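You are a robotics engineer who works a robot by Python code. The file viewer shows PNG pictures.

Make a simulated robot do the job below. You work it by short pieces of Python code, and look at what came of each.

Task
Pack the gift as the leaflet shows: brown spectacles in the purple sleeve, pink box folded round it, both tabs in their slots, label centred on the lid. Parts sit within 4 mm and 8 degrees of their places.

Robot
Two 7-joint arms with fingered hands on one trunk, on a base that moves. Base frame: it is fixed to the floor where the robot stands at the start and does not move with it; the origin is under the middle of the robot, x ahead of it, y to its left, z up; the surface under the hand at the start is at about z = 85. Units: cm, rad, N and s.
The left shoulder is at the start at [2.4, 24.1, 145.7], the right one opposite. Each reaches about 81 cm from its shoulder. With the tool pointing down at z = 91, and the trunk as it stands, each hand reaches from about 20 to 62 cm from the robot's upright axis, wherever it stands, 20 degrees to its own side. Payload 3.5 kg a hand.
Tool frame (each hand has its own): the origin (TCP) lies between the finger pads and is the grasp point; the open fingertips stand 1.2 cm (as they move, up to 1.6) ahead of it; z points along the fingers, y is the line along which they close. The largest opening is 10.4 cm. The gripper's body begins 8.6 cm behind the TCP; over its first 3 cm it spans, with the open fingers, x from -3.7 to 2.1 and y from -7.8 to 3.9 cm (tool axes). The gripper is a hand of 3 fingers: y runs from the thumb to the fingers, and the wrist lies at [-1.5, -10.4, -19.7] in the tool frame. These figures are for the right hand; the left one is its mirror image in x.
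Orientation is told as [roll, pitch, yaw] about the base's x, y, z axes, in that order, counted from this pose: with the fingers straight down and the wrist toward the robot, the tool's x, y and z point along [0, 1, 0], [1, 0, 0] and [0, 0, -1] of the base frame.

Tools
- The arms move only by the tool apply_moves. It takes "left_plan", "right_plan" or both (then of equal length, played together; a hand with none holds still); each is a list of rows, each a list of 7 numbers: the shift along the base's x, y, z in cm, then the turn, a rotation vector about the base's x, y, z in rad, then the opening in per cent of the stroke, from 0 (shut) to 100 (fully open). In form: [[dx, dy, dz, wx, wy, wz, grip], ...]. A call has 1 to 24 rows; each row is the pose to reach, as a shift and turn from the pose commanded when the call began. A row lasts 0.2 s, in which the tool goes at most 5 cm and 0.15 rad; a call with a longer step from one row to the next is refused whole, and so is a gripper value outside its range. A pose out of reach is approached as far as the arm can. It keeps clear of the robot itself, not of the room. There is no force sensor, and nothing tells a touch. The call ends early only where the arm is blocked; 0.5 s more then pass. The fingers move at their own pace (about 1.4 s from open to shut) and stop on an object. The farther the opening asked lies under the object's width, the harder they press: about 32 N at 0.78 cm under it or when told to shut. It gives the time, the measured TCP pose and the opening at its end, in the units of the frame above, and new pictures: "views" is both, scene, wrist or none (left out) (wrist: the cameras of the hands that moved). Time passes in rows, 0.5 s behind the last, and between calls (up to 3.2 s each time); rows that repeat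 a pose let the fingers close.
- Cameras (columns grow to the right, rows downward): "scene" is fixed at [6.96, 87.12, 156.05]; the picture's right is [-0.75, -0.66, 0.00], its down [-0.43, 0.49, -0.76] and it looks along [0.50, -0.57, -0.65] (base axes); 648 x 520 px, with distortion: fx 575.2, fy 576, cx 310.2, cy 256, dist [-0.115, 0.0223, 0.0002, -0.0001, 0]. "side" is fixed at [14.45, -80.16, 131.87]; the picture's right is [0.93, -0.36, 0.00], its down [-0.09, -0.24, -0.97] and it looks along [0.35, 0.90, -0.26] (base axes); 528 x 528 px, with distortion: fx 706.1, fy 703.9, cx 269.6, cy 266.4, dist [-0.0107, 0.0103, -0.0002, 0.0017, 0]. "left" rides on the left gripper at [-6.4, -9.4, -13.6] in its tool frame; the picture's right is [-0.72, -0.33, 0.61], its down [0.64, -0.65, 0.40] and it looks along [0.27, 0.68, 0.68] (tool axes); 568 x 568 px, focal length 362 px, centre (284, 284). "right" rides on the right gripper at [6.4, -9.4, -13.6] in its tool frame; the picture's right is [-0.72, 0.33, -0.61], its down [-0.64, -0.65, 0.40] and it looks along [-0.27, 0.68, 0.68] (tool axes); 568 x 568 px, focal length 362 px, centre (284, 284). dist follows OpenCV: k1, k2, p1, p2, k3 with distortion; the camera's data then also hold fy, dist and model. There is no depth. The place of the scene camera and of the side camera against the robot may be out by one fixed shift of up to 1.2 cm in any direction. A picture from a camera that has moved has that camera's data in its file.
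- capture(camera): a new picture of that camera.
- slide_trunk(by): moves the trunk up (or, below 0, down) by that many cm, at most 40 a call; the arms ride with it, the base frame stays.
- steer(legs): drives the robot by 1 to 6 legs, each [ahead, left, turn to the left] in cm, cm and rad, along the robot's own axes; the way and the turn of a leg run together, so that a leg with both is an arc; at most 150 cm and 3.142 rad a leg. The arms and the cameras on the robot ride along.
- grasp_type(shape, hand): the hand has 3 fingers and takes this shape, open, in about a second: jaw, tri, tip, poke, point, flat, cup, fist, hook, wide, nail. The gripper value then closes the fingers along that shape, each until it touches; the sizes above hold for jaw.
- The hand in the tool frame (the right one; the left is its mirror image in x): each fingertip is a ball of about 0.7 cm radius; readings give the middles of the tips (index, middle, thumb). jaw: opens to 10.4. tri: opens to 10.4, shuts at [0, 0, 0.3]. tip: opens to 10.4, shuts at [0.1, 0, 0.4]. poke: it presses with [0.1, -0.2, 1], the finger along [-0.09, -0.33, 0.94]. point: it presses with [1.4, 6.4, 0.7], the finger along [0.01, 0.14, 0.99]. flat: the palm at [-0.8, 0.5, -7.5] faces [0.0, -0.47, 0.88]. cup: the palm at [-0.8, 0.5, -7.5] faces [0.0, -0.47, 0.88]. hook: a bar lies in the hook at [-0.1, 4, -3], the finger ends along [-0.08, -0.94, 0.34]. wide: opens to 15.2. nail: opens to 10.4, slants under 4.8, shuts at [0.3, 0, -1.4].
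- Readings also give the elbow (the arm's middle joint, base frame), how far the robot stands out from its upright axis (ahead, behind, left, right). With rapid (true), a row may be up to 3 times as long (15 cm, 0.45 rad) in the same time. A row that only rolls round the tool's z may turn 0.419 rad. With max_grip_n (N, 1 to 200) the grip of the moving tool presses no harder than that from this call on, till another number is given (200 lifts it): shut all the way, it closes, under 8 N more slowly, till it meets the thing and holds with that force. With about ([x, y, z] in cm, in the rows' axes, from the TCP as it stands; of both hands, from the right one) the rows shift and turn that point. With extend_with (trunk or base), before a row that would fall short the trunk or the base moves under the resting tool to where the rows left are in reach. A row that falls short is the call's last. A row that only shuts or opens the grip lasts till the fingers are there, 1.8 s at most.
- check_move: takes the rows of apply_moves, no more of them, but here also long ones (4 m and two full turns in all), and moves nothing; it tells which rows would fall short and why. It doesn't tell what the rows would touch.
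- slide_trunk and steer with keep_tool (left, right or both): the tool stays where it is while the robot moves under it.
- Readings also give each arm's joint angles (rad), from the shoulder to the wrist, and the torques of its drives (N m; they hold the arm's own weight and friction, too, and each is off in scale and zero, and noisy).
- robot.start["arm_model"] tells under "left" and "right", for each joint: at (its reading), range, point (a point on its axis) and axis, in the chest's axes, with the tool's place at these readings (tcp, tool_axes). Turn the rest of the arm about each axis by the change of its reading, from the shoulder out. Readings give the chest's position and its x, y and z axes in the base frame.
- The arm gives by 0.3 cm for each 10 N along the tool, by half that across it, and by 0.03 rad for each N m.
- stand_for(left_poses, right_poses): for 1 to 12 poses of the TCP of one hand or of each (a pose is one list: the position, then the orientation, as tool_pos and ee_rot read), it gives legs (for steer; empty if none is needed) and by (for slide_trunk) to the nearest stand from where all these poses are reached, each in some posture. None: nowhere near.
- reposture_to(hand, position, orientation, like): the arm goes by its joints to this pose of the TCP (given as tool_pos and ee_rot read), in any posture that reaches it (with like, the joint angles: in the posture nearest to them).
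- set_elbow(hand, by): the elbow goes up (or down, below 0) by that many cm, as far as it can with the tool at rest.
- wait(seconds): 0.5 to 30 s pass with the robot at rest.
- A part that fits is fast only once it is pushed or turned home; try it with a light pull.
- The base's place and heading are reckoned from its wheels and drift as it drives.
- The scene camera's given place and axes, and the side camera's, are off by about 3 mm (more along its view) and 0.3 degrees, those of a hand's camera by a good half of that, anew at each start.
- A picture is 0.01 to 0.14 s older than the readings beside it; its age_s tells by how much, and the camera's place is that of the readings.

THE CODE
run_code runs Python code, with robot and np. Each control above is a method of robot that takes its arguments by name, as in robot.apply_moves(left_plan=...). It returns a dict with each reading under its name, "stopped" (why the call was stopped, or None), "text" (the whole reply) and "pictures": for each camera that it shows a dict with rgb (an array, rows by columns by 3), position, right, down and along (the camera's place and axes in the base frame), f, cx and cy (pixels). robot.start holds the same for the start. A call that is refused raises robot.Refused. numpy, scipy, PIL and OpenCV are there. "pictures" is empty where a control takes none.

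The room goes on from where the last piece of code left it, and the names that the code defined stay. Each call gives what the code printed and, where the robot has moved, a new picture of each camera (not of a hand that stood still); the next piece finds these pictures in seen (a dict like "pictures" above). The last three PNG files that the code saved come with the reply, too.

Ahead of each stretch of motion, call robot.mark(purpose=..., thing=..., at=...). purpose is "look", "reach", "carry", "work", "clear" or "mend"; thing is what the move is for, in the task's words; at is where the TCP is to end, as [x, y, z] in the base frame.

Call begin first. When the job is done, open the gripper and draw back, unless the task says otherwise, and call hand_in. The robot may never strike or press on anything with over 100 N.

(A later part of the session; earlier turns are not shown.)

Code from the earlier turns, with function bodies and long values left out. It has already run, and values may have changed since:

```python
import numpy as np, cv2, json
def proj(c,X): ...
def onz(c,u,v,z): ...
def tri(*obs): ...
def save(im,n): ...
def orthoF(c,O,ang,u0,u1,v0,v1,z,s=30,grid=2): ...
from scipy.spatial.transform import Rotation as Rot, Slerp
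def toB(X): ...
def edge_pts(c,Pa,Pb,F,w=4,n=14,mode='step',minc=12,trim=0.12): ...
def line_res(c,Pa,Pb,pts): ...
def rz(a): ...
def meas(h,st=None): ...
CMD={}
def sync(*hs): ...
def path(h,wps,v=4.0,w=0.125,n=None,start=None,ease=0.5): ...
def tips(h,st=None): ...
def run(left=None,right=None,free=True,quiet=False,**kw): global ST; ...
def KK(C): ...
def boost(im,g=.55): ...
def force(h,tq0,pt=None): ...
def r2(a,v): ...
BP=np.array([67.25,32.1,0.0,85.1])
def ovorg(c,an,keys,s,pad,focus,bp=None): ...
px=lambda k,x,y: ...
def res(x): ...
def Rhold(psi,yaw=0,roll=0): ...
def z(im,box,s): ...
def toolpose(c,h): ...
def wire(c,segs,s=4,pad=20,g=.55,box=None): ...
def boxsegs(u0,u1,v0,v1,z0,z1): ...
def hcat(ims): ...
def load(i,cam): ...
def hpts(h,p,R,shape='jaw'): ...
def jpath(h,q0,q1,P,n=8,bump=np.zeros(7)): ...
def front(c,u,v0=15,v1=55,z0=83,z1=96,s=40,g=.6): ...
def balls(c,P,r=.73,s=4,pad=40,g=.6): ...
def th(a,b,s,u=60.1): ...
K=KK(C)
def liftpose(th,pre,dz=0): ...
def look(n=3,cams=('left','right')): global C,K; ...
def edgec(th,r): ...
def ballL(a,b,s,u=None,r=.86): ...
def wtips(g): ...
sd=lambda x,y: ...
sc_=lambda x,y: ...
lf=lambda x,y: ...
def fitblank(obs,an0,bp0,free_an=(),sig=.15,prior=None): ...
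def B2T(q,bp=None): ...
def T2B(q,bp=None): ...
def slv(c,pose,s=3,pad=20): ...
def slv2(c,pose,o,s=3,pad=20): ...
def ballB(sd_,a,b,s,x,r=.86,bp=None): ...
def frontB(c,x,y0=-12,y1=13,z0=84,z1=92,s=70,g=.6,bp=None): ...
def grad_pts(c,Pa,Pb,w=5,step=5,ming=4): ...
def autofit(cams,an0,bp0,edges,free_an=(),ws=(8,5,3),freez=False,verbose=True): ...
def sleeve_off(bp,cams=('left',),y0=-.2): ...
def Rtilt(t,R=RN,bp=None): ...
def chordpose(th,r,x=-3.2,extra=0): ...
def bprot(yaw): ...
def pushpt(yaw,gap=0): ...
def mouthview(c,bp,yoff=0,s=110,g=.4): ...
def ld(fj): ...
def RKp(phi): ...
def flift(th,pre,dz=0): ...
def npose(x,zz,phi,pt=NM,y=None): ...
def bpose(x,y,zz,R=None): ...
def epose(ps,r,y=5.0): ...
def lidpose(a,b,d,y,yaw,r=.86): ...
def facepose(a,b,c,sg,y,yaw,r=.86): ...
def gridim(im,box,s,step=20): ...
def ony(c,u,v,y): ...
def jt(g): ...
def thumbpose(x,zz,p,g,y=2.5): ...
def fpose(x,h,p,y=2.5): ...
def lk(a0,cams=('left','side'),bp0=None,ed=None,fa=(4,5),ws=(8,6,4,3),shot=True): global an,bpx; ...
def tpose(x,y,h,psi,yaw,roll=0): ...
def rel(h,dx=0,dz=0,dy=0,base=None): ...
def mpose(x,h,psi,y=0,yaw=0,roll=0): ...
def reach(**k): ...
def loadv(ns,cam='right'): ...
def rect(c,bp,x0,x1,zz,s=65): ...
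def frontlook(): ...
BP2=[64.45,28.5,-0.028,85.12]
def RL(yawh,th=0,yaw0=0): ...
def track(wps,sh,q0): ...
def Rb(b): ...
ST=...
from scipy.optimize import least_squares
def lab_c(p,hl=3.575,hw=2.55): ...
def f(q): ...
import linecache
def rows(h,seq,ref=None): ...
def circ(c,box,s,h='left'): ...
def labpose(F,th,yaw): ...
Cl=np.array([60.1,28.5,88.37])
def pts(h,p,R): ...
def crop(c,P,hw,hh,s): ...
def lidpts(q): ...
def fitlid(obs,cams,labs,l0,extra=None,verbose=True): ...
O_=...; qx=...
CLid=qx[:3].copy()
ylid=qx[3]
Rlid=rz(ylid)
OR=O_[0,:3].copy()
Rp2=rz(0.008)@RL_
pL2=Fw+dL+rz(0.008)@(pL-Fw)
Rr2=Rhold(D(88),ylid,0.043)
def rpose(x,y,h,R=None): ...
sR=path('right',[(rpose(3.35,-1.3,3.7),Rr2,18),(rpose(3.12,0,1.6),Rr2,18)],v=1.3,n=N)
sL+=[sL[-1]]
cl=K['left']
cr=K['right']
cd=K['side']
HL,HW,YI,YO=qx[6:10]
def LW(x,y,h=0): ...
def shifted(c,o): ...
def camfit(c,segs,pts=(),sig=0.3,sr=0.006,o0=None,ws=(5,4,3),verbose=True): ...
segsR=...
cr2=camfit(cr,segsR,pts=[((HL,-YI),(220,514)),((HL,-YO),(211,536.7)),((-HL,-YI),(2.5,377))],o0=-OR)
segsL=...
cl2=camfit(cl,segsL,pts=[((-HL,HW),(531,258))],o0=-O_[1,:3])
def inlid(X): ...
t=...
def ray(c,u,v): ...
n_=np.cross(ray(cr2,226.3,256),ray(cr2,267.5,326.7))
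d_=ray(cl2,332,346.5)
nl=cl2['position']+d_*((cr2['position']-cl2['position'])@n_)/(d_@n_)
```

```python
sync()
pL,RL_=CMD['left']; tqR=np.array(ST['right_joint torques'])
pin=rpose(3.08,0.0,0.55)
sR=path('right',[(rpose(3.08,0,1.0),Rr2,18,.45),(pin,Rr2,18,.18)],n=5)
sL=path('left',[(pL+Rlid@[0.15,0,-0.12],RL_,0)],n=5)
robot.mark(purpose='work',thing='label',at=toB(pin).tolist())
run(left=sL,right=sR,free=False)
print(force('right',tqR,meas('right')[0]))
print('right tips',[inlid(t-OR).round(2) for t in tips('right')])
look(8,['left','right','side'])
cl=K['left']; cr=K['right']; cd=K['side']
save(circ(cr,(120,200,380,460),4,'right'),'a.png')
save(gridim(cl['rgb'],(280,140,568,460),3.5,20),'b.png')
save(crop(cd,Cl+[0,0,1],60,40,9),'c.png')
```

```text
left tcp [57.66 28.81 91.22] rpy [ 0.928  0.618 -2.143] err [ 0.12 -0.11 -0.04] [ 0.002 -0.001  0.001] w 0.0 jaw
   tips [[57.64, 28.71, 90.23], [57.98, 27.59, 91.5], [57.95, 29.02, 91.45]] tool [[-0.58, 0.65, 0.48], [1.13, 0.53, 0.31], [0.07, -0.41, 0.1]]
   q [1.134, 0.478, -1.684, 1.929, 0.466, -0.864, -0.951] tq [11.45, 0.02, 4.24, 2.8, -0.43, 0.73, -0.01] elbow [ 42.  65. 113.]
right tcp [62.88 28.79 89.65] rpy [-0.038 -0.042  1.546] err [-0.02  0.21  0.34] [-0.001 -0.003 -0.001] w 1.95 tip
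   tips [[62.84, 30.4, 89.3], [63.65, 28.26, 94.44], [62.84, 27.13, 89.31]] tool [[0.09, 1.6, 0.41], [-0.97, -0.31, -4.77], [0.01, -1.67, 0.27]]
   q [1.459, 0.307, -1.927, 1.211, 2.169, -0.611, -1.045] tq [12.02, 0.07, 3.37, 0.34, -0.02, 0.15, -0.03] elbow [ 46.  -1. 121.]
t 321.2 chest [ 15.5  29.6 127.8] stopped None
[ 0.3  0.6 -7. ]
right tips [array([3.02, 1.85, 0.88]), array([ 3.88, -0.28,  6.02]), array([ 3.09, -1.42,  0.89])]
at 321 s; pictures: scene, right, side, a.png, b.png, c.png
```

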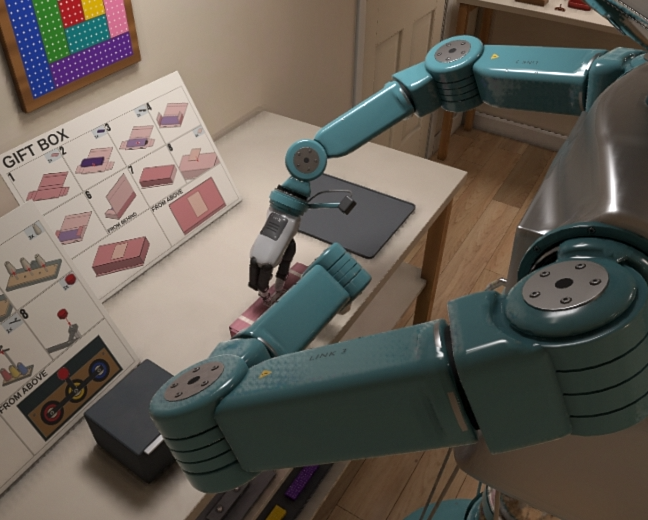

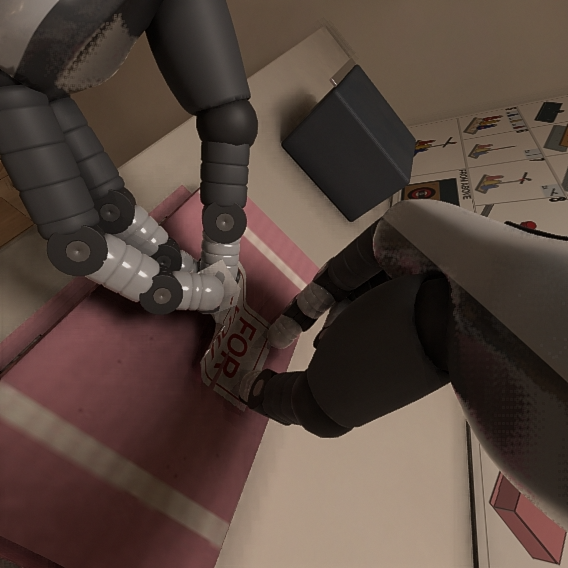

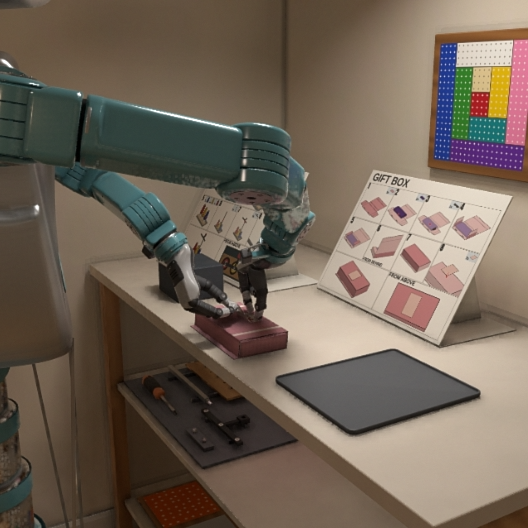

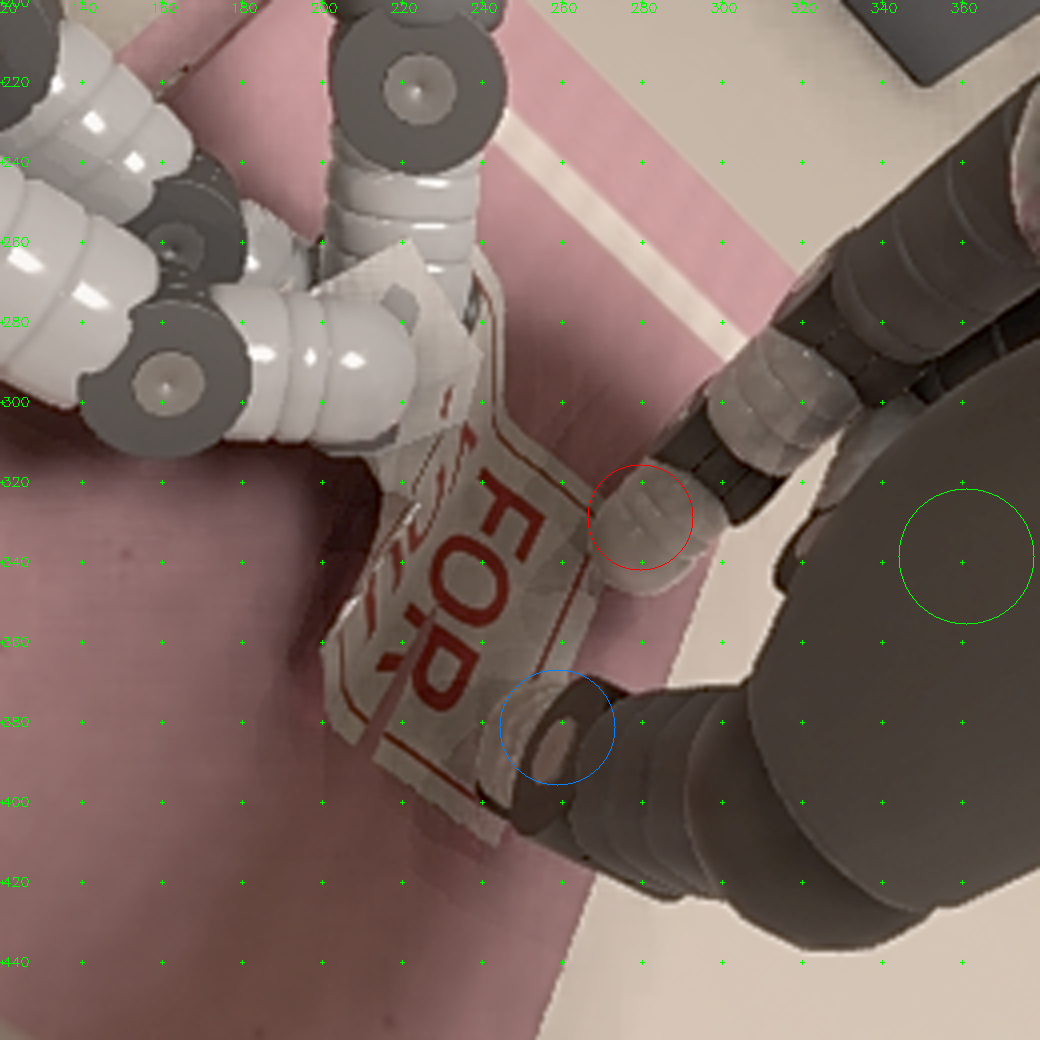

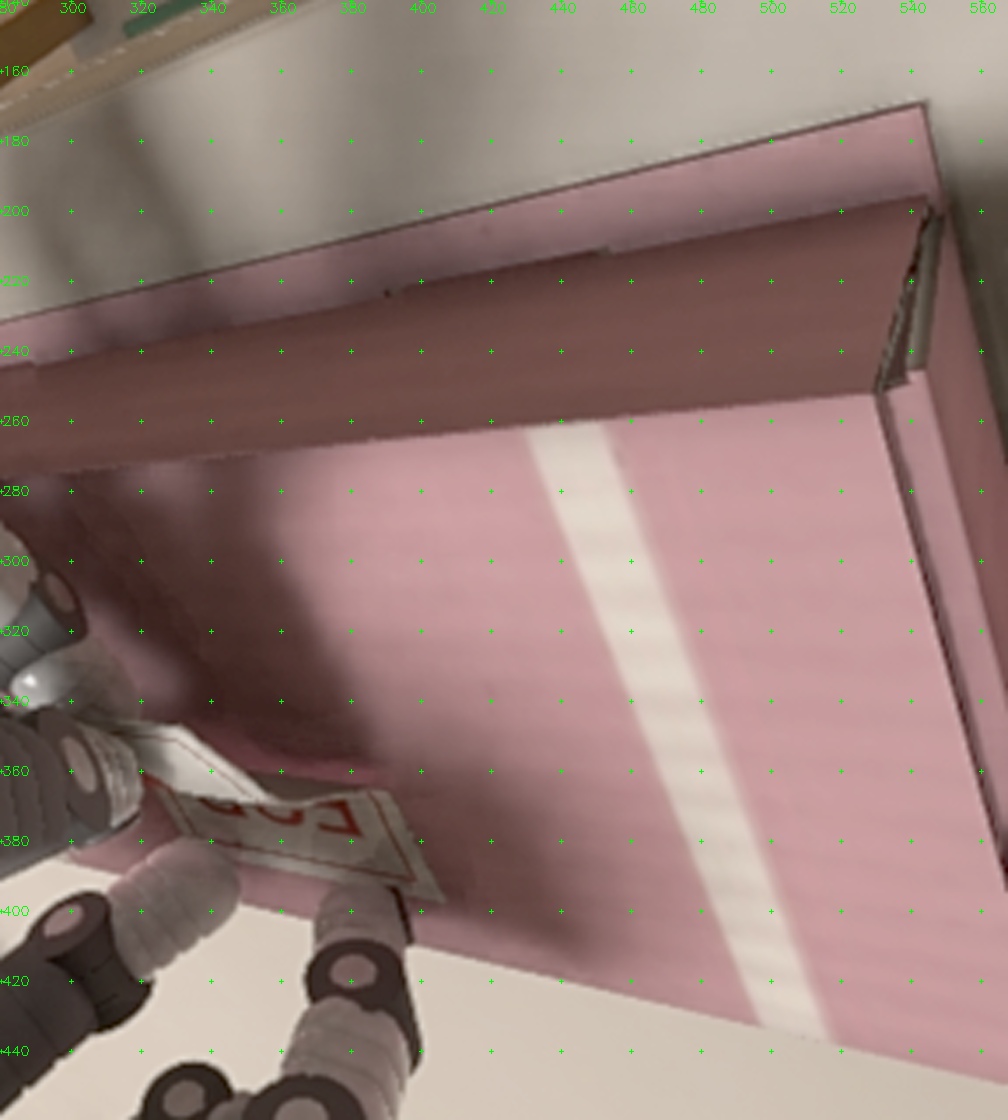

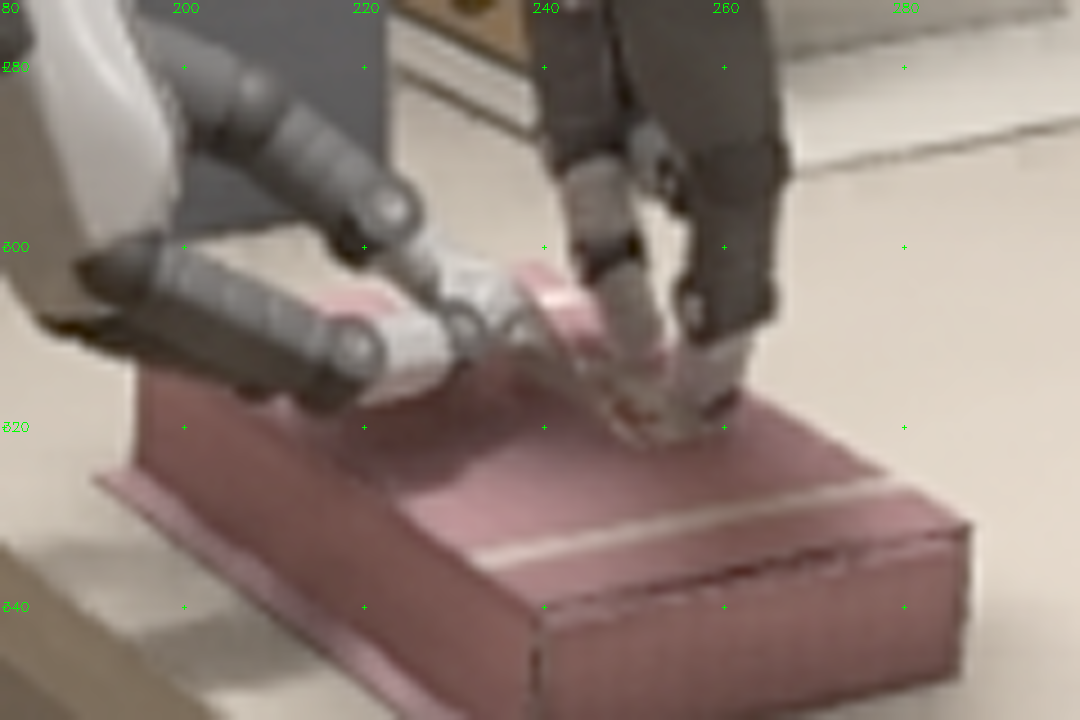

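```python
cr2=camfit(cr,segsR,o0=-OR)
cl2=camfit(cl,segsL,pts=[((-HL,HW),(529.8,251.7))],o0=-O_[1,:3])
for k,c,a in(('fl',cl2,(407,397.7)),('kl',cl2,(391,365.3)),('fr',cr2,(243.7,411)),('kr',cr2,(212.3,389.3)),('kl',cr2,(247,302))):
    print(k,inlid(onz(c,*a,CLid[2]+0.03)).round(2),inlid(onz(c,*a,CLid[2]+0.13)).round(2))
t=tri((cr2,247,302),(cl2,391,365.3)); print('kl',inlid(t[0]),t[1])
def olid(c,h=0.02,s=60,x0=-5.5,x1=5.5,y0=-8,y1=8):
    im=orthoF(c,CLid,ylid,x0,x1,y0,y1,CLid[2]+h,s=s,grid=0); im=np.ascontiguousarray(boost(im,.6))
    def q(x,y): return (int(round((y1-y)*s)),int(round((x1-x)*s)))
    cv2.rectangle(im,q(3.575,2.55),q(-3.575,-2.55),(0,255,0),1); cv2.rectangle(im,q(HL,HW),q(-HL,-HW),(0,255,255),1)
    for y in(YI,YO,-YI,-YO): cv2.line(im,q(HL,y),q(-HL,y),(0,255,255),1)
    return im
save(olid(cr2),'a.png'); save(olid(cl2),'b.png')
```

```text
[-0.228  0.117  0.097  0.    -0.    -0.   ] [(10, -0.14), (12, 0.63), (12, -0.35), (12, -0.21), (12, -0.12), (12, 0.21)]
[ 0.014  0.062 -0.052 -0.003 -0.001  0.005] [(10, 0.01), (12, 0.06), (12, -0.24), (12, 0.34), (12, -0.08), (11, 0.03)]
Traceback (most recent call last):
  File "code223", line 4, in <module>
    print(k,inlid(onz(c,*a,CLid[2]+0.03)).round(2),inlid(onz(c,*a,CLid[2]+0.13)).round(2))
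                  ~~~^^^^^^^^^^^^^^^^^^^
  File "code2", line 17, in onz
    o,d=ray(c,u,v); return o+d*(z-o[2])/d[2]
    ^^^
ValueError: too many values to unpack (expected 2)
at 321 s; pictures: none, as the robot has not moved
```

```python
src=''.join(linecache.cache['code2'][2]); i=src.index('def ray('); j=src.index('def ',i+5); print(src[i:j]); exec(src[i:j],globals())
for k,c,a in(('fl',cl2,(407,397.7)),('kl',cl2,(391,365.3)),('fr',cr2,(243.7,411)),('kr',cr2,(212.3,389.3)),('kl',cr2,(247,302))):
    print(k,inlid(onz(c,*a,CLid[2]+0.0)).round(2),inlid(onz(c,*a,CLid[2]+0.1)).round(2))
t=tri((cr2,247,302),(cl2,391,365.3)); print('kl',inlid(t[0]),t[1])
def olid(c,h=0.02,s=60,x0=-5.5,x1=5.5,y0=-8,y1=8):
    im=orthoF(c,CLid,ylid,x0,x1,y0,y1,CLid[2]+h,s=s,grid=0); im=np.ascontiguousarray(boost(im,.6))
    def q(x,y): return (int(round((y1-y)*s)),int(round((x1-x)*s)))
    cv2.rectangle(im,q(3.575,2.55),q(-3.575,-2.55),(0,255,0),1); cv2.rectangle(im,q(HL,HW),q(-HL,-HW),(0,255,255),1)
    for y in(YI,YO,-YI,-YO): cv2.line(im,q(HL,y),q(-HL,y),(0,255,255),1)
    return im
save(olid(cr2),'a.png'); save(olid(cl2),'b.png')
```

```text
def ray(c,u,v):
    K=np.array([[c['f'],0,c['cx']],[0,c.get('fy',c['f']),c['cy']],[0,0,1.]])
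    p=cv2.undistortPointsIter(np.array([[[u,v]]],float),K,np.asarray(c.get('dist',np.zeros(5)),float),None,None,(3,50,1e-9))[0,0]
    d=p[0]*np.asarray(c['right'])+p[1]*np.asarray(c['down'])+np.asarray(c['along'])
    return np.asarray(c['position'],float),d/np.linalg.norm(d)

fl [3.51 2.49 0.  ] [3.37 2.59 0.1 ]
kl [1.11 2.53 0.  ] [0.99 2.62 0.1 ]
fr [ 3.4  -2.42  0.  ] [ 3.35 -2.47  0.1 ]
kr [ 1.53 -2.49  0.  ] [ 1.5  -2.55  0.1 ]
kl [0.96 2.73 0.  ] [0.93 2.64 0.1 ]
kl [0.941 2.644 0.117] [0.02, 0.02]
at 321 s; pictures: a.png, b.png
```

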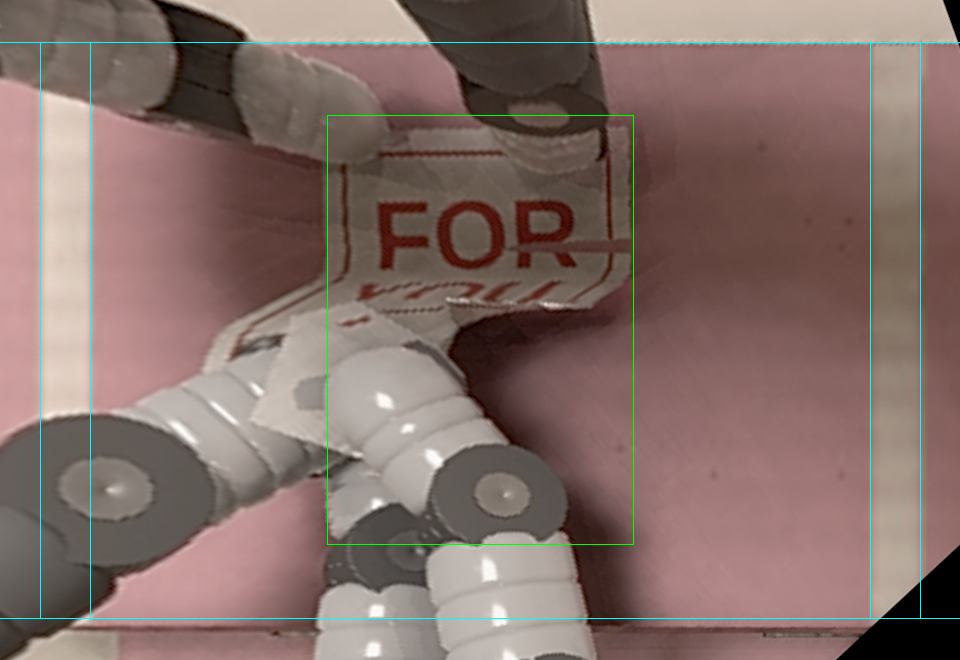

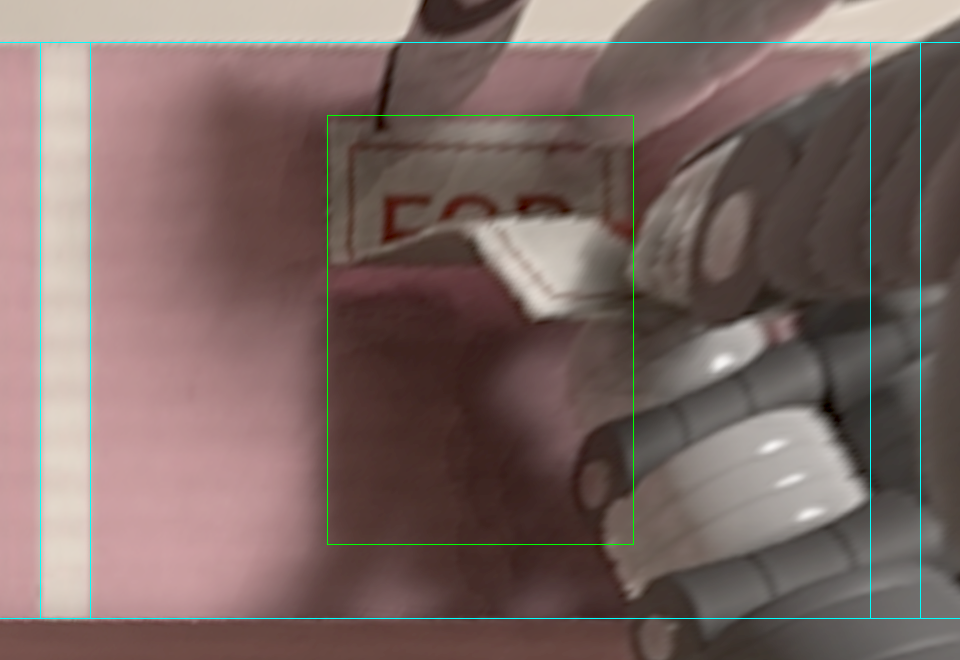

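```python
pL,RL_=CMD['left']
out1=pL+Rlid@[-3.3,0.1,0.5]; out2=pL+Rlid@[-6.5,2.0,2.6]
sL=[(pL,RL_,12)]+path('left',[(out1,RL_,14,.8),(out2,RL_,40,1.8)],start=(pL,RL_,12))
print(len(sL)); assert reach(left=sL)
robot.mark(purpose='clear',thing='label',at=toB(out2).tolist())
run(left=sL,free=['left'])
print(force('right',tqR,meas('right')[0]))
look(8,['left','right','side','scene'])
cl=K['left']; cr=K['right']; cd=K['side']; cs=K['scene']
segsR2=segsR+[((-HL,-5.5),(-HL,-1))]
cr2=camfit(cr,segsR,o0=-OR)
save(olid(cr2),'a.png')
save(gridim(cl['rgb'],(240,240,568,520),3.2,20),'b.png')
save(crop(cd,Cl+[0,0,1],60,40,9),'c.png')
```

```text
9
left tcp [51.17 30.93 93.8 ] rpy [ 0.93   0.617 -2.143] err [ 0.07 -0.14 -0.06] [-0.    -0.002 -0.   ] w 4.61 jaw
   tips [[49.77, 29.06, 91.27], [50.27, 27.81, 92.43], [52.68, 32.79, 95.29]] tool [[-0.67, 3.36, 0.3], [1.11, 3.33, 0.34], [0.03, -2.81, 0.31]]
   q [1.086, 0.578, -1.684, 2.225, 0.353, -1.049, -0.859] tq [9.91, 0.15, 3.62, 2.87, -0.59, 0.37, 0.04] elbow [ 40.  68. 113.]
t 324.3 chest [ 15.5  29.6 127.8] stopped None
[ 0.5 -0.3 -5.5]
[-0.23   0.027  0.062  0.    -0.002  0.009] [(2, 0.05), (12, 0.44), (12, -0.12), (12, -0.21), (12, -0.1), (12, 0.19)]
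at 325 s; pictures: scene, left, side, a.png, b.png, c.png
```

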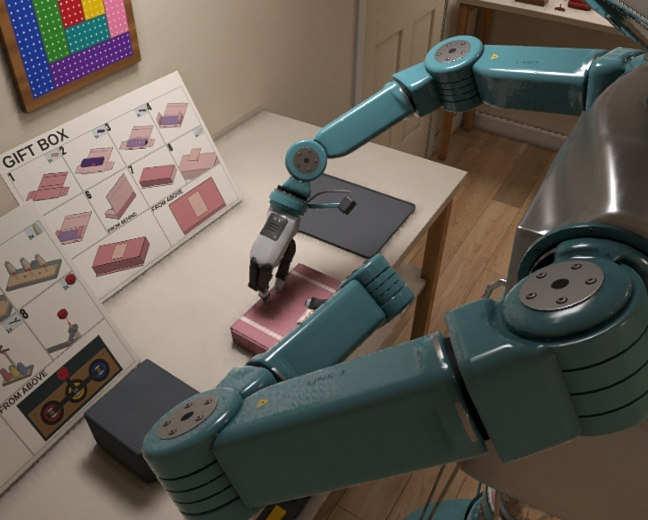

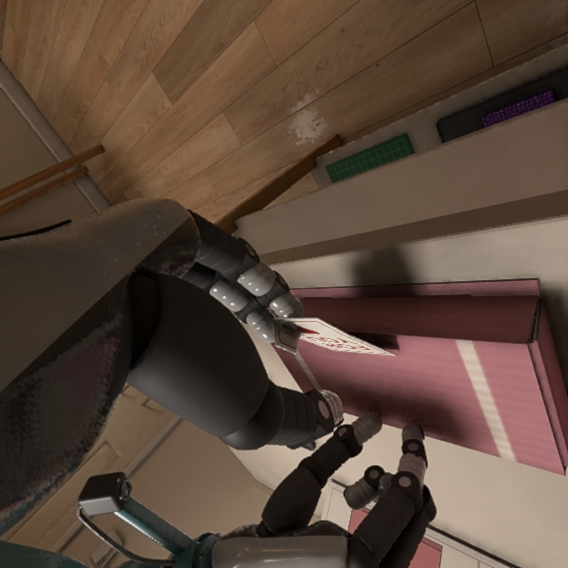

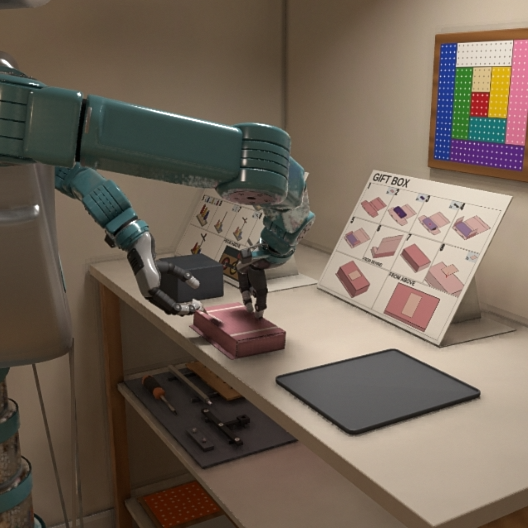

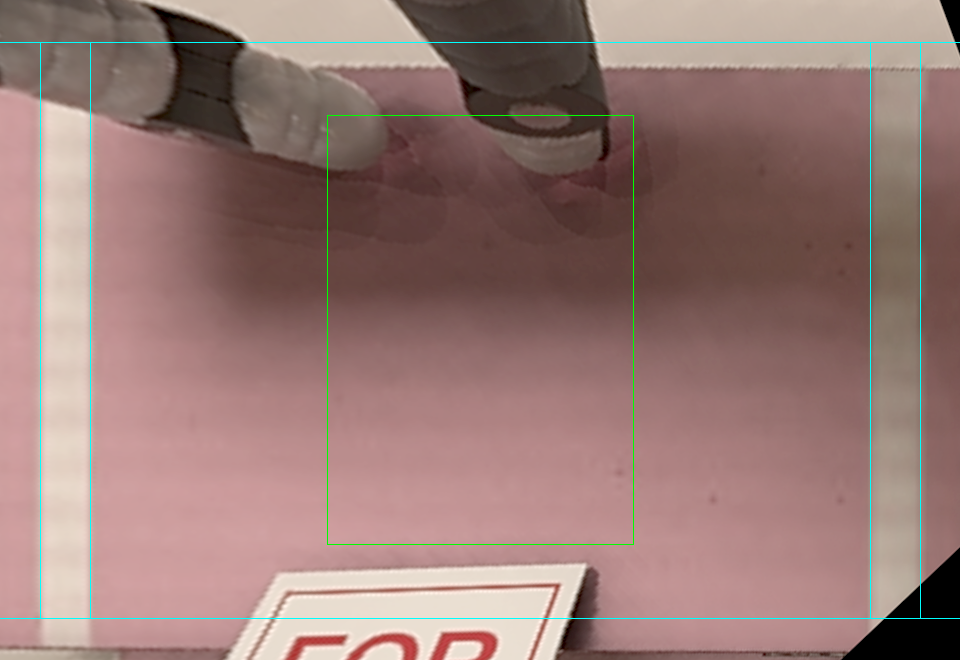

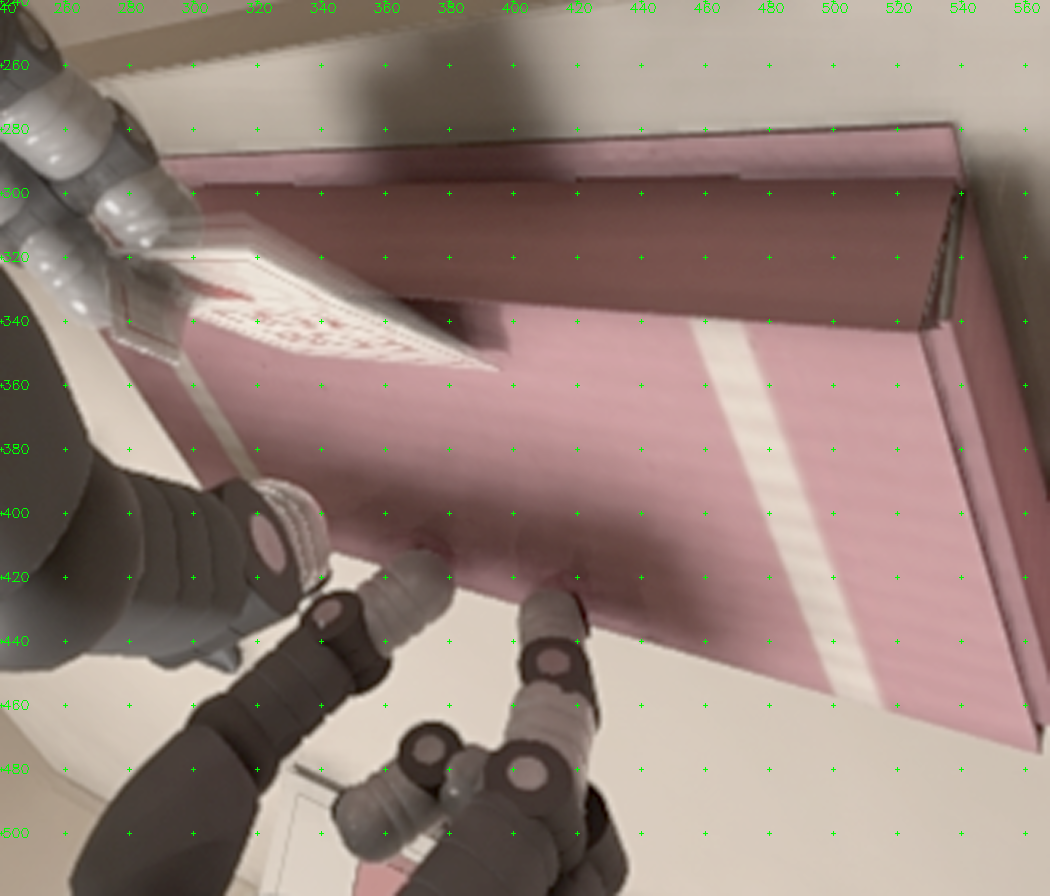

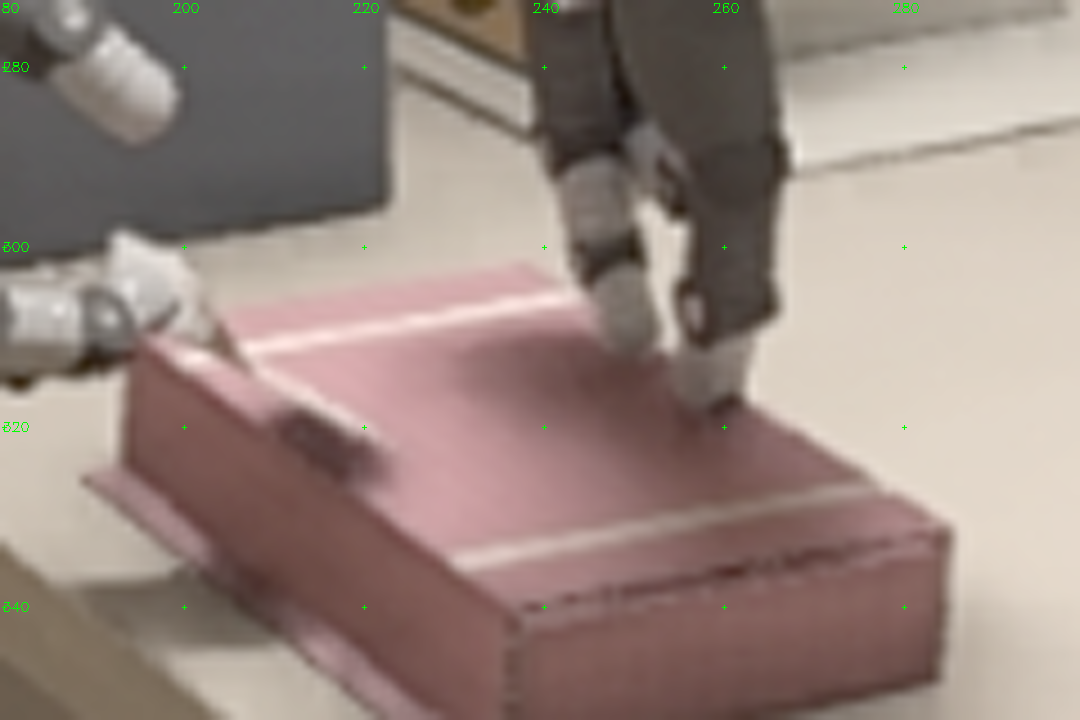

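```python
def one(cam): 
    return KK({cam:robot.capture(camera=cam)['pictures'][cam]})[cam]
c1=[one('right') for i in range(3)]; c2=[one('left') for i in range(3)]
save(cv2.resize(boost(c1[-1]['rgb'],.6),None,fx=1.7,fy=1.7,interpolation=cv2.INTER_CUBIC),'a.png')
p=proj(c1[-1],tips('left')[1][None])[0]; print(p)
save(crop(c1[-1],tips('left')[1]+[1.5,0,-.5],90,80,6),'b.png')
save(hcat([gridim(c['rgb'],(250,285,340,370),6,20) for c in c2[:2]]),'c.png')
print([c['age_s'] for c in c1+c2])
```

```text
[ 32.294 114.575]
[0.113, 0.113, 0.113, 0.105, 0.105, 0.105]
at 325 s; pictures: a.png, b.png, c.png
```

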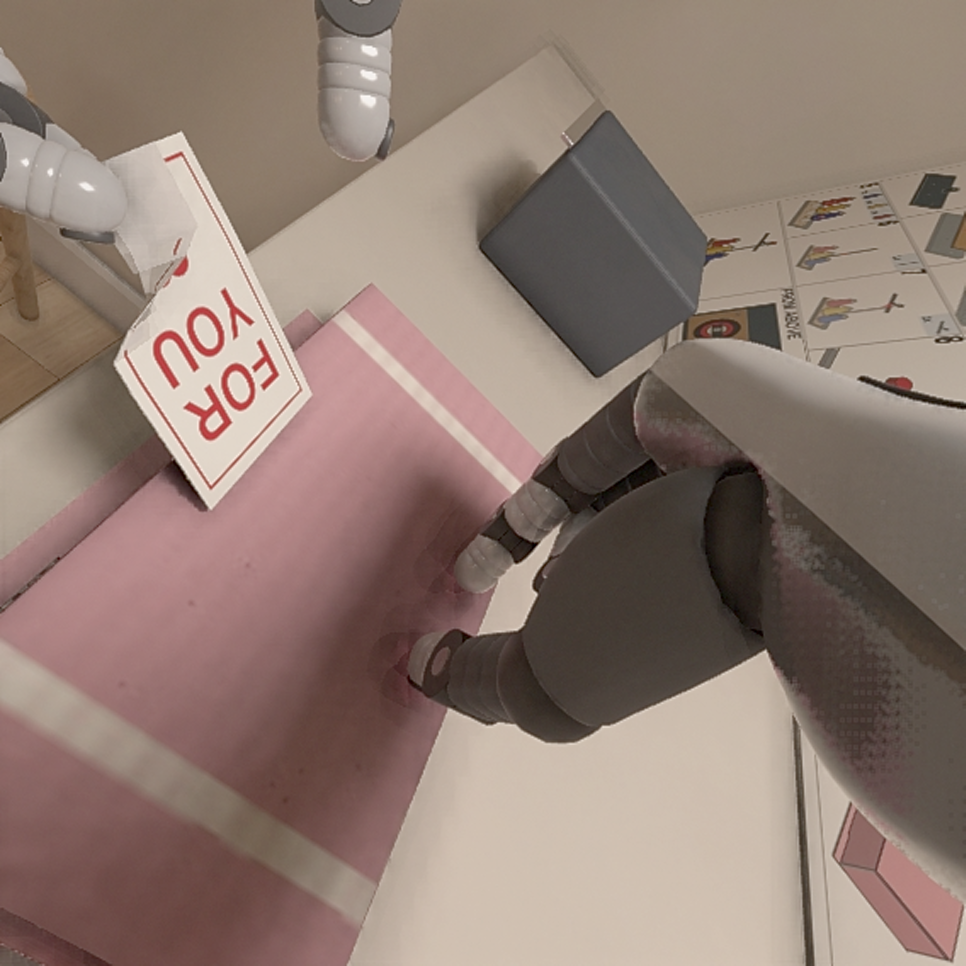

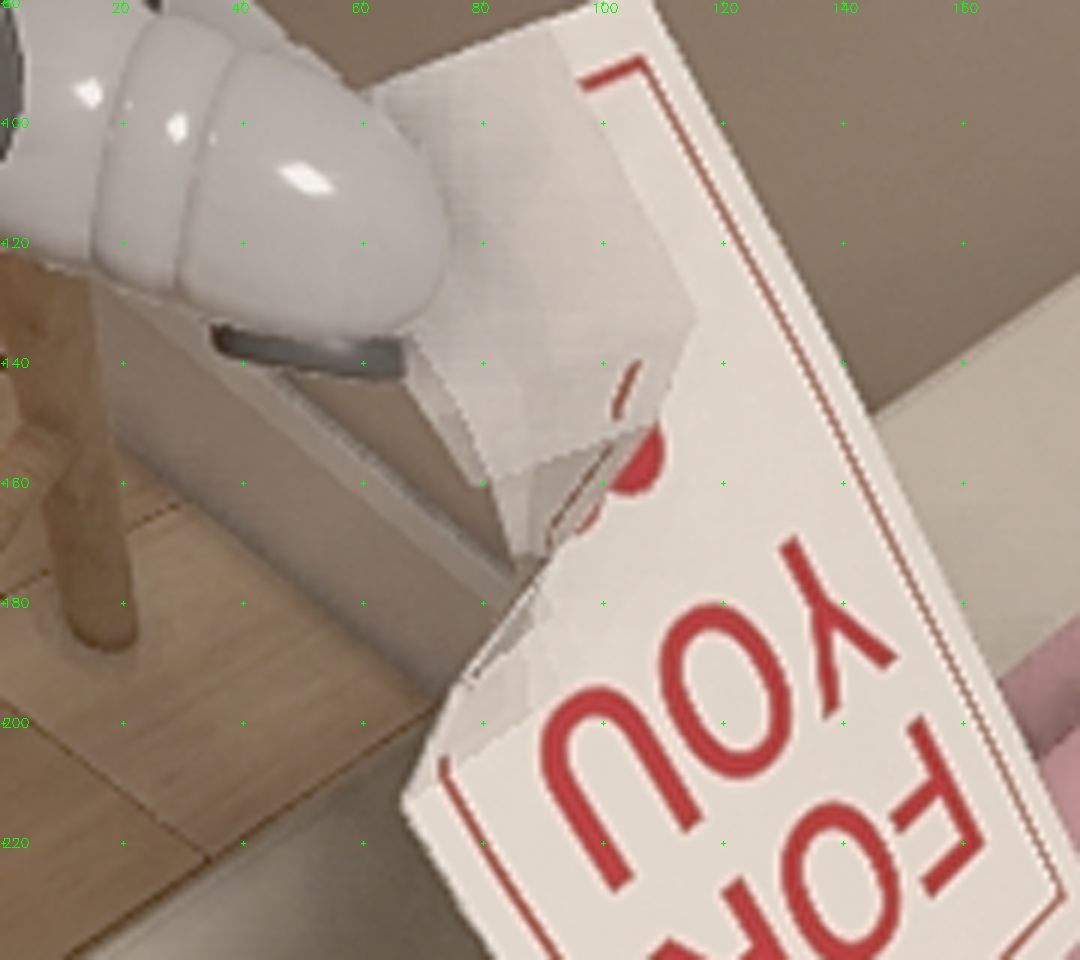

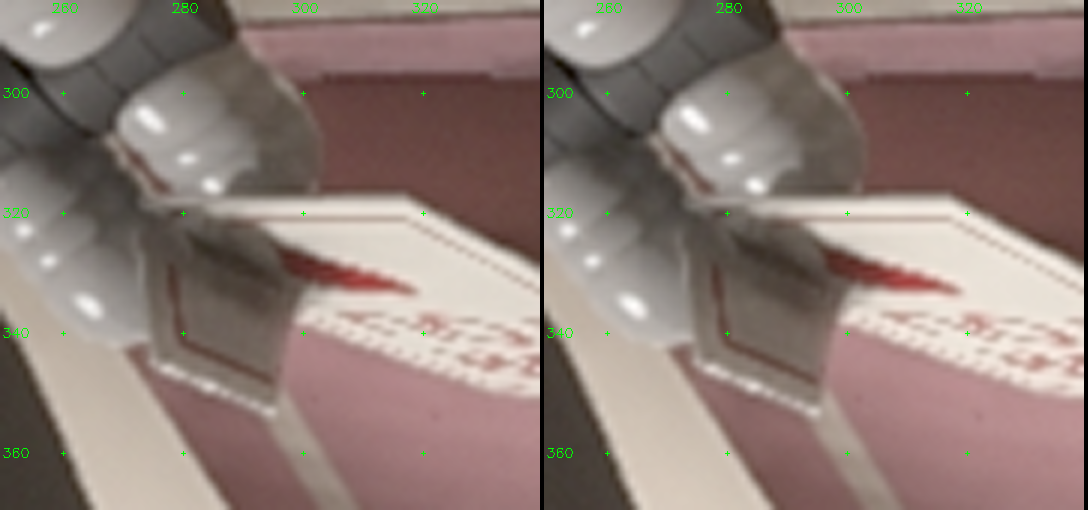

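```python
look(6,['left','right','side','scene'])
cl=K['left']; cr=K['right']; cd=K['side']; cs=K['scene']
print(ST['t'])
save(gridim(cl['rgb'],(250,290,330,365),13,10),'a.png')
save(gridim(cr['rgb'],(40,60,200,310),4,20),'b.png')
save(hcat([crop(cd,tips('left')[1]+[1.5,0,-.5],25,25,12),crop(cs,tips('left')[1]+[1.5,0,-.5],25,25,12)]),'c.png')
cr0=shifted(cr,np.r_[-0.23,0.06,0.06,0,0,0]); cl0=shifted(cl,np.r_[0.0,0.0,-0.05,0,0,0])
p,R=meas('left')
for k,a,b in(('nr',(92,84),(275,345)),('r1',(115.5,132),(295,353)),('in',(80,160),(296,330)),('nl',(106.5,77.5),(318,317.5)),('fl',(184,232.5),(396,355)),('fr',(124,299),(329,350))):
    t=tri((cr0,*a),(cl0,*b)); print(k,t[0].round(2),t[1],'tool',((t[0]-p)@R).round(2))
print(ST['left_fingertips'])
```

```text
324.3
nr [50.55 29.43 93.73] [0.01, 0.01] tool [ 0.87  1.34 -0.28]
r1 [51.85 29.34 92.96] [0.02, 0.02] tool [0.76 1.27 1.22]
in [51.51 28.53 91.57] [0.0, 0.0] tool [0.34 2.78 1.73]
nl [49.83 31.91 92.42] [0.04, 0.04] tool [-1.94  0.72 -0.62]
fl [55.83 31.78 88.79] [0.0, 0.0] tool [-2.71  0.26  6.33]
fr [55.75 26.72 88.96] [0.02, 0.02] tool [0.99 3.66 6.91]
[[-0.67, 3.36, 0.3], [1.11, 3.33, 0.34], [0.03, -2.81, 0.31]]
at 325 s; pictures: a.png, b.png, c.png
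```

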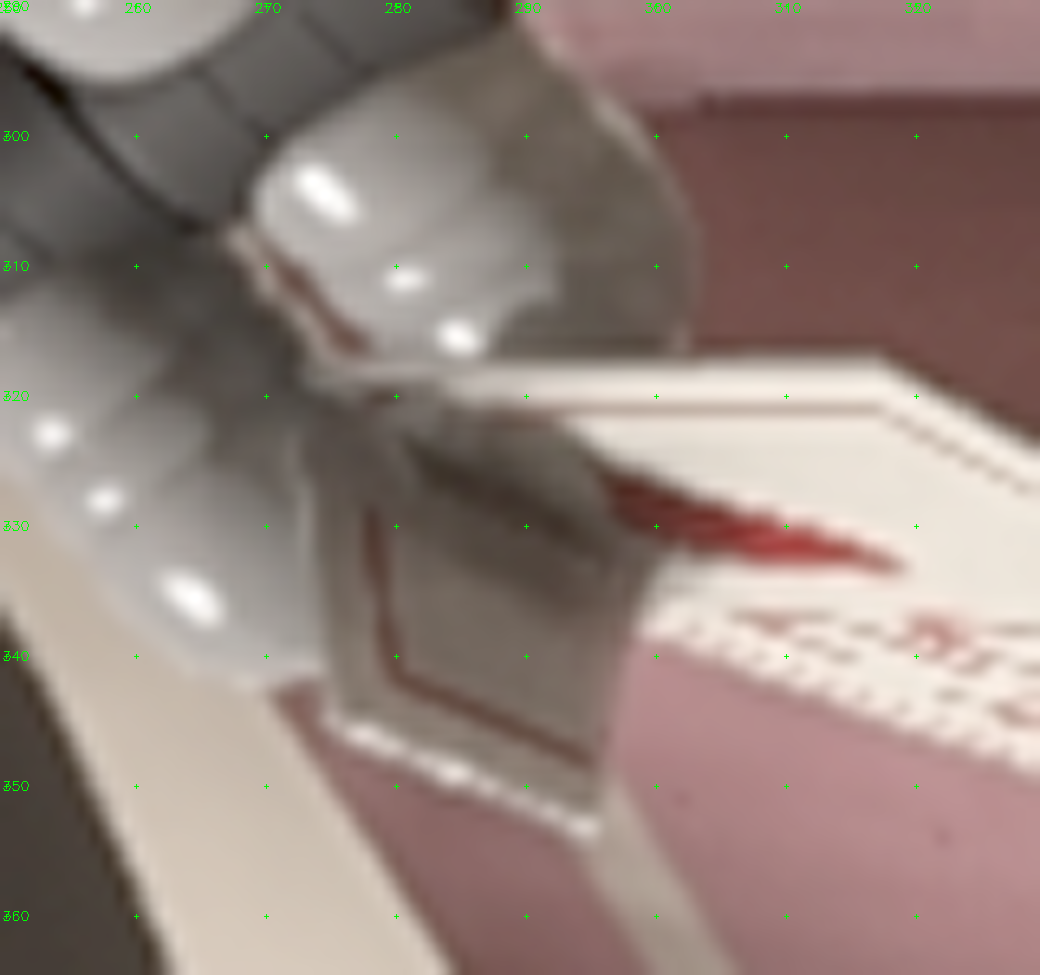

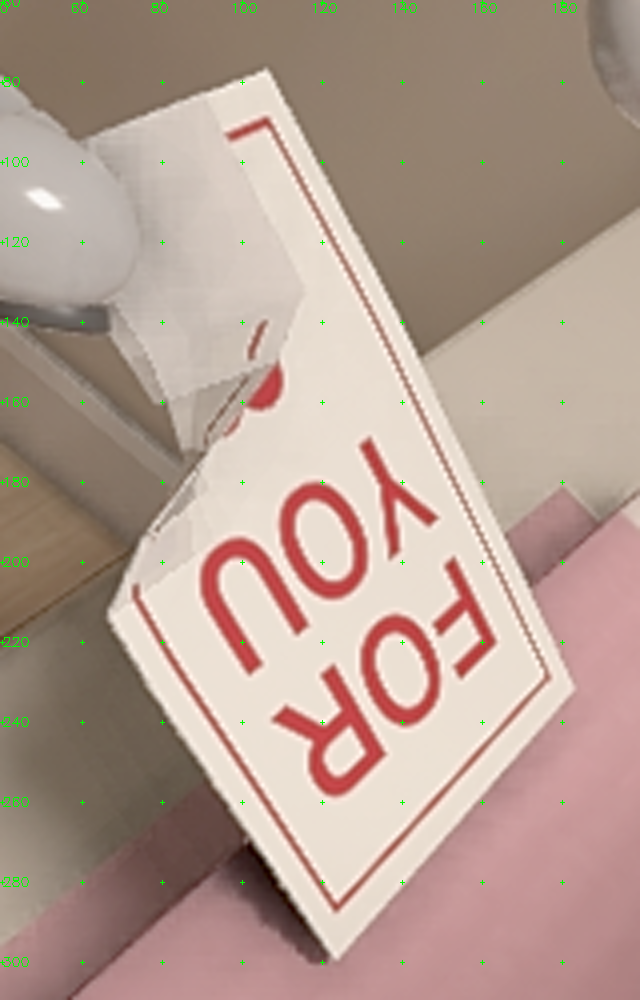

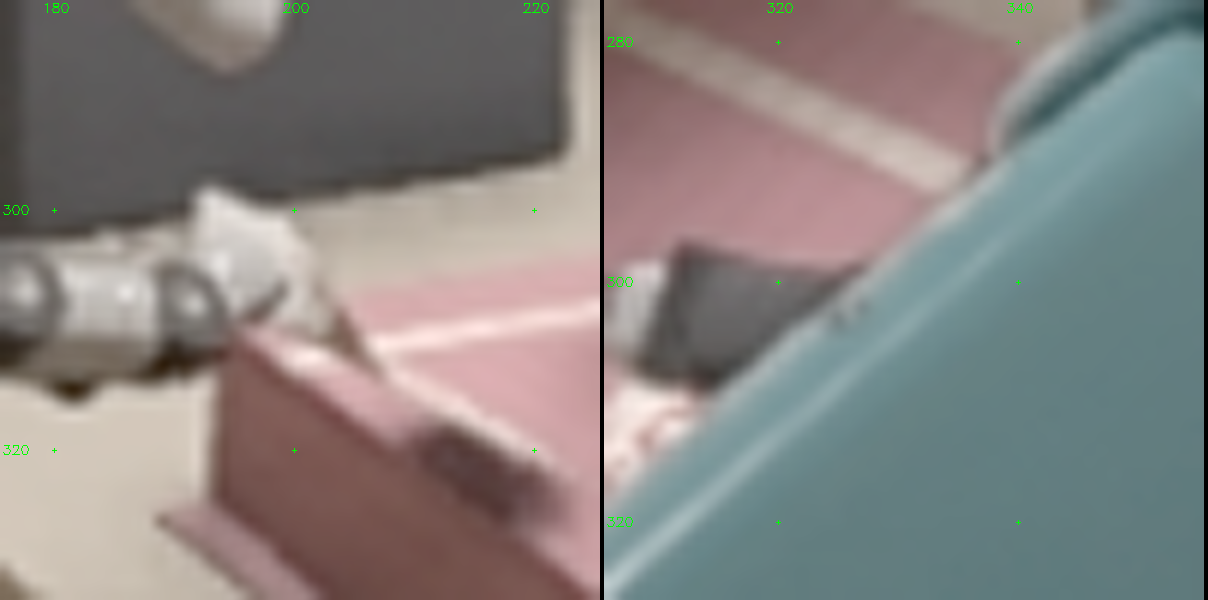

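```python
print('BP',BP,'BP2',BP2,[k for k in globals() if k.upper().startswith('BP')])
# lid pose now, from the hand cameras with the offsets found before
def lidfit(camsegs,c0,y0,ws=(8,5,3),verbose=True):
    q=np.r_[c0[:2],y0]
    for w in ws:
        E=[]
        for c,segs in camsegs:
            F=c['rgb'].astype(float).mean(2)
            W=lambda q,p:np.array([q[0],q[1],c0[2]])+rz(q[2])@np.array([p[0],p[1],0])
            for a,b in segs:
                e=edge_pts(c,W(q,a),W(q,b),F,w=w,n=12,minc=8,trim=.02)
                if len(e): E.append((c,a,b,e))
        s=least_squares(lambda q:np.concatenate([line_res(c,W(q,a),W(q,b),e) for c,a,b,e in E]),q,loss='soft_l1'); q=s.x
    if verbose: print(q.round(3),[(len(e),round(float(np.median(line_res(c,W(q,a),W(q,b),e))),1)) for c,a,b,e in E])
    return q
qr=lidfit([(cr0,segsR)],CLid+[-.42,0,0],ylid)
ql=lidfit([(cl0,[((-HL,4),(-HL,6)),((-HL,7.6),(-HL,9.4)),((-4.3,YI),(4.3,YI)),((-4.3,YO),(4.3,YO)),((HL,3),(HL,6)),((HL,7.6),(HL,9))])],CLid+[-.42,0,0],ylid)
save(gridim(cl['rgb'],(270,265,568,365),3.6,40),'a.png')
save(crop(cd,Cl+[0,0,-1],60,40,9),'b.png')
```

```text
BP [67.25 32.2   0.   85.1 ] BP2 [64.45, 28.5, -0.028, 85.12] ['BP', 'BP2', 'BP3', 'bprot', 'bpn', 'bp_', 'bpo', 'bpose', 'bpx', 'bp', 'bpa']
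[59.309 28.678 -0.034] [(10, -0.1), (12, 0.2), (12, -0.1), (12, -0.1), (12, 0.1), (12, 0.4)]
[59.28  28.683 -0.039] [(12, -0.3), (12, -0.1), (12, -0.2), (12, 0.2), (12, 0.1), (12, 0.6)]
at 325 s; pictures: a.png, b.png
```

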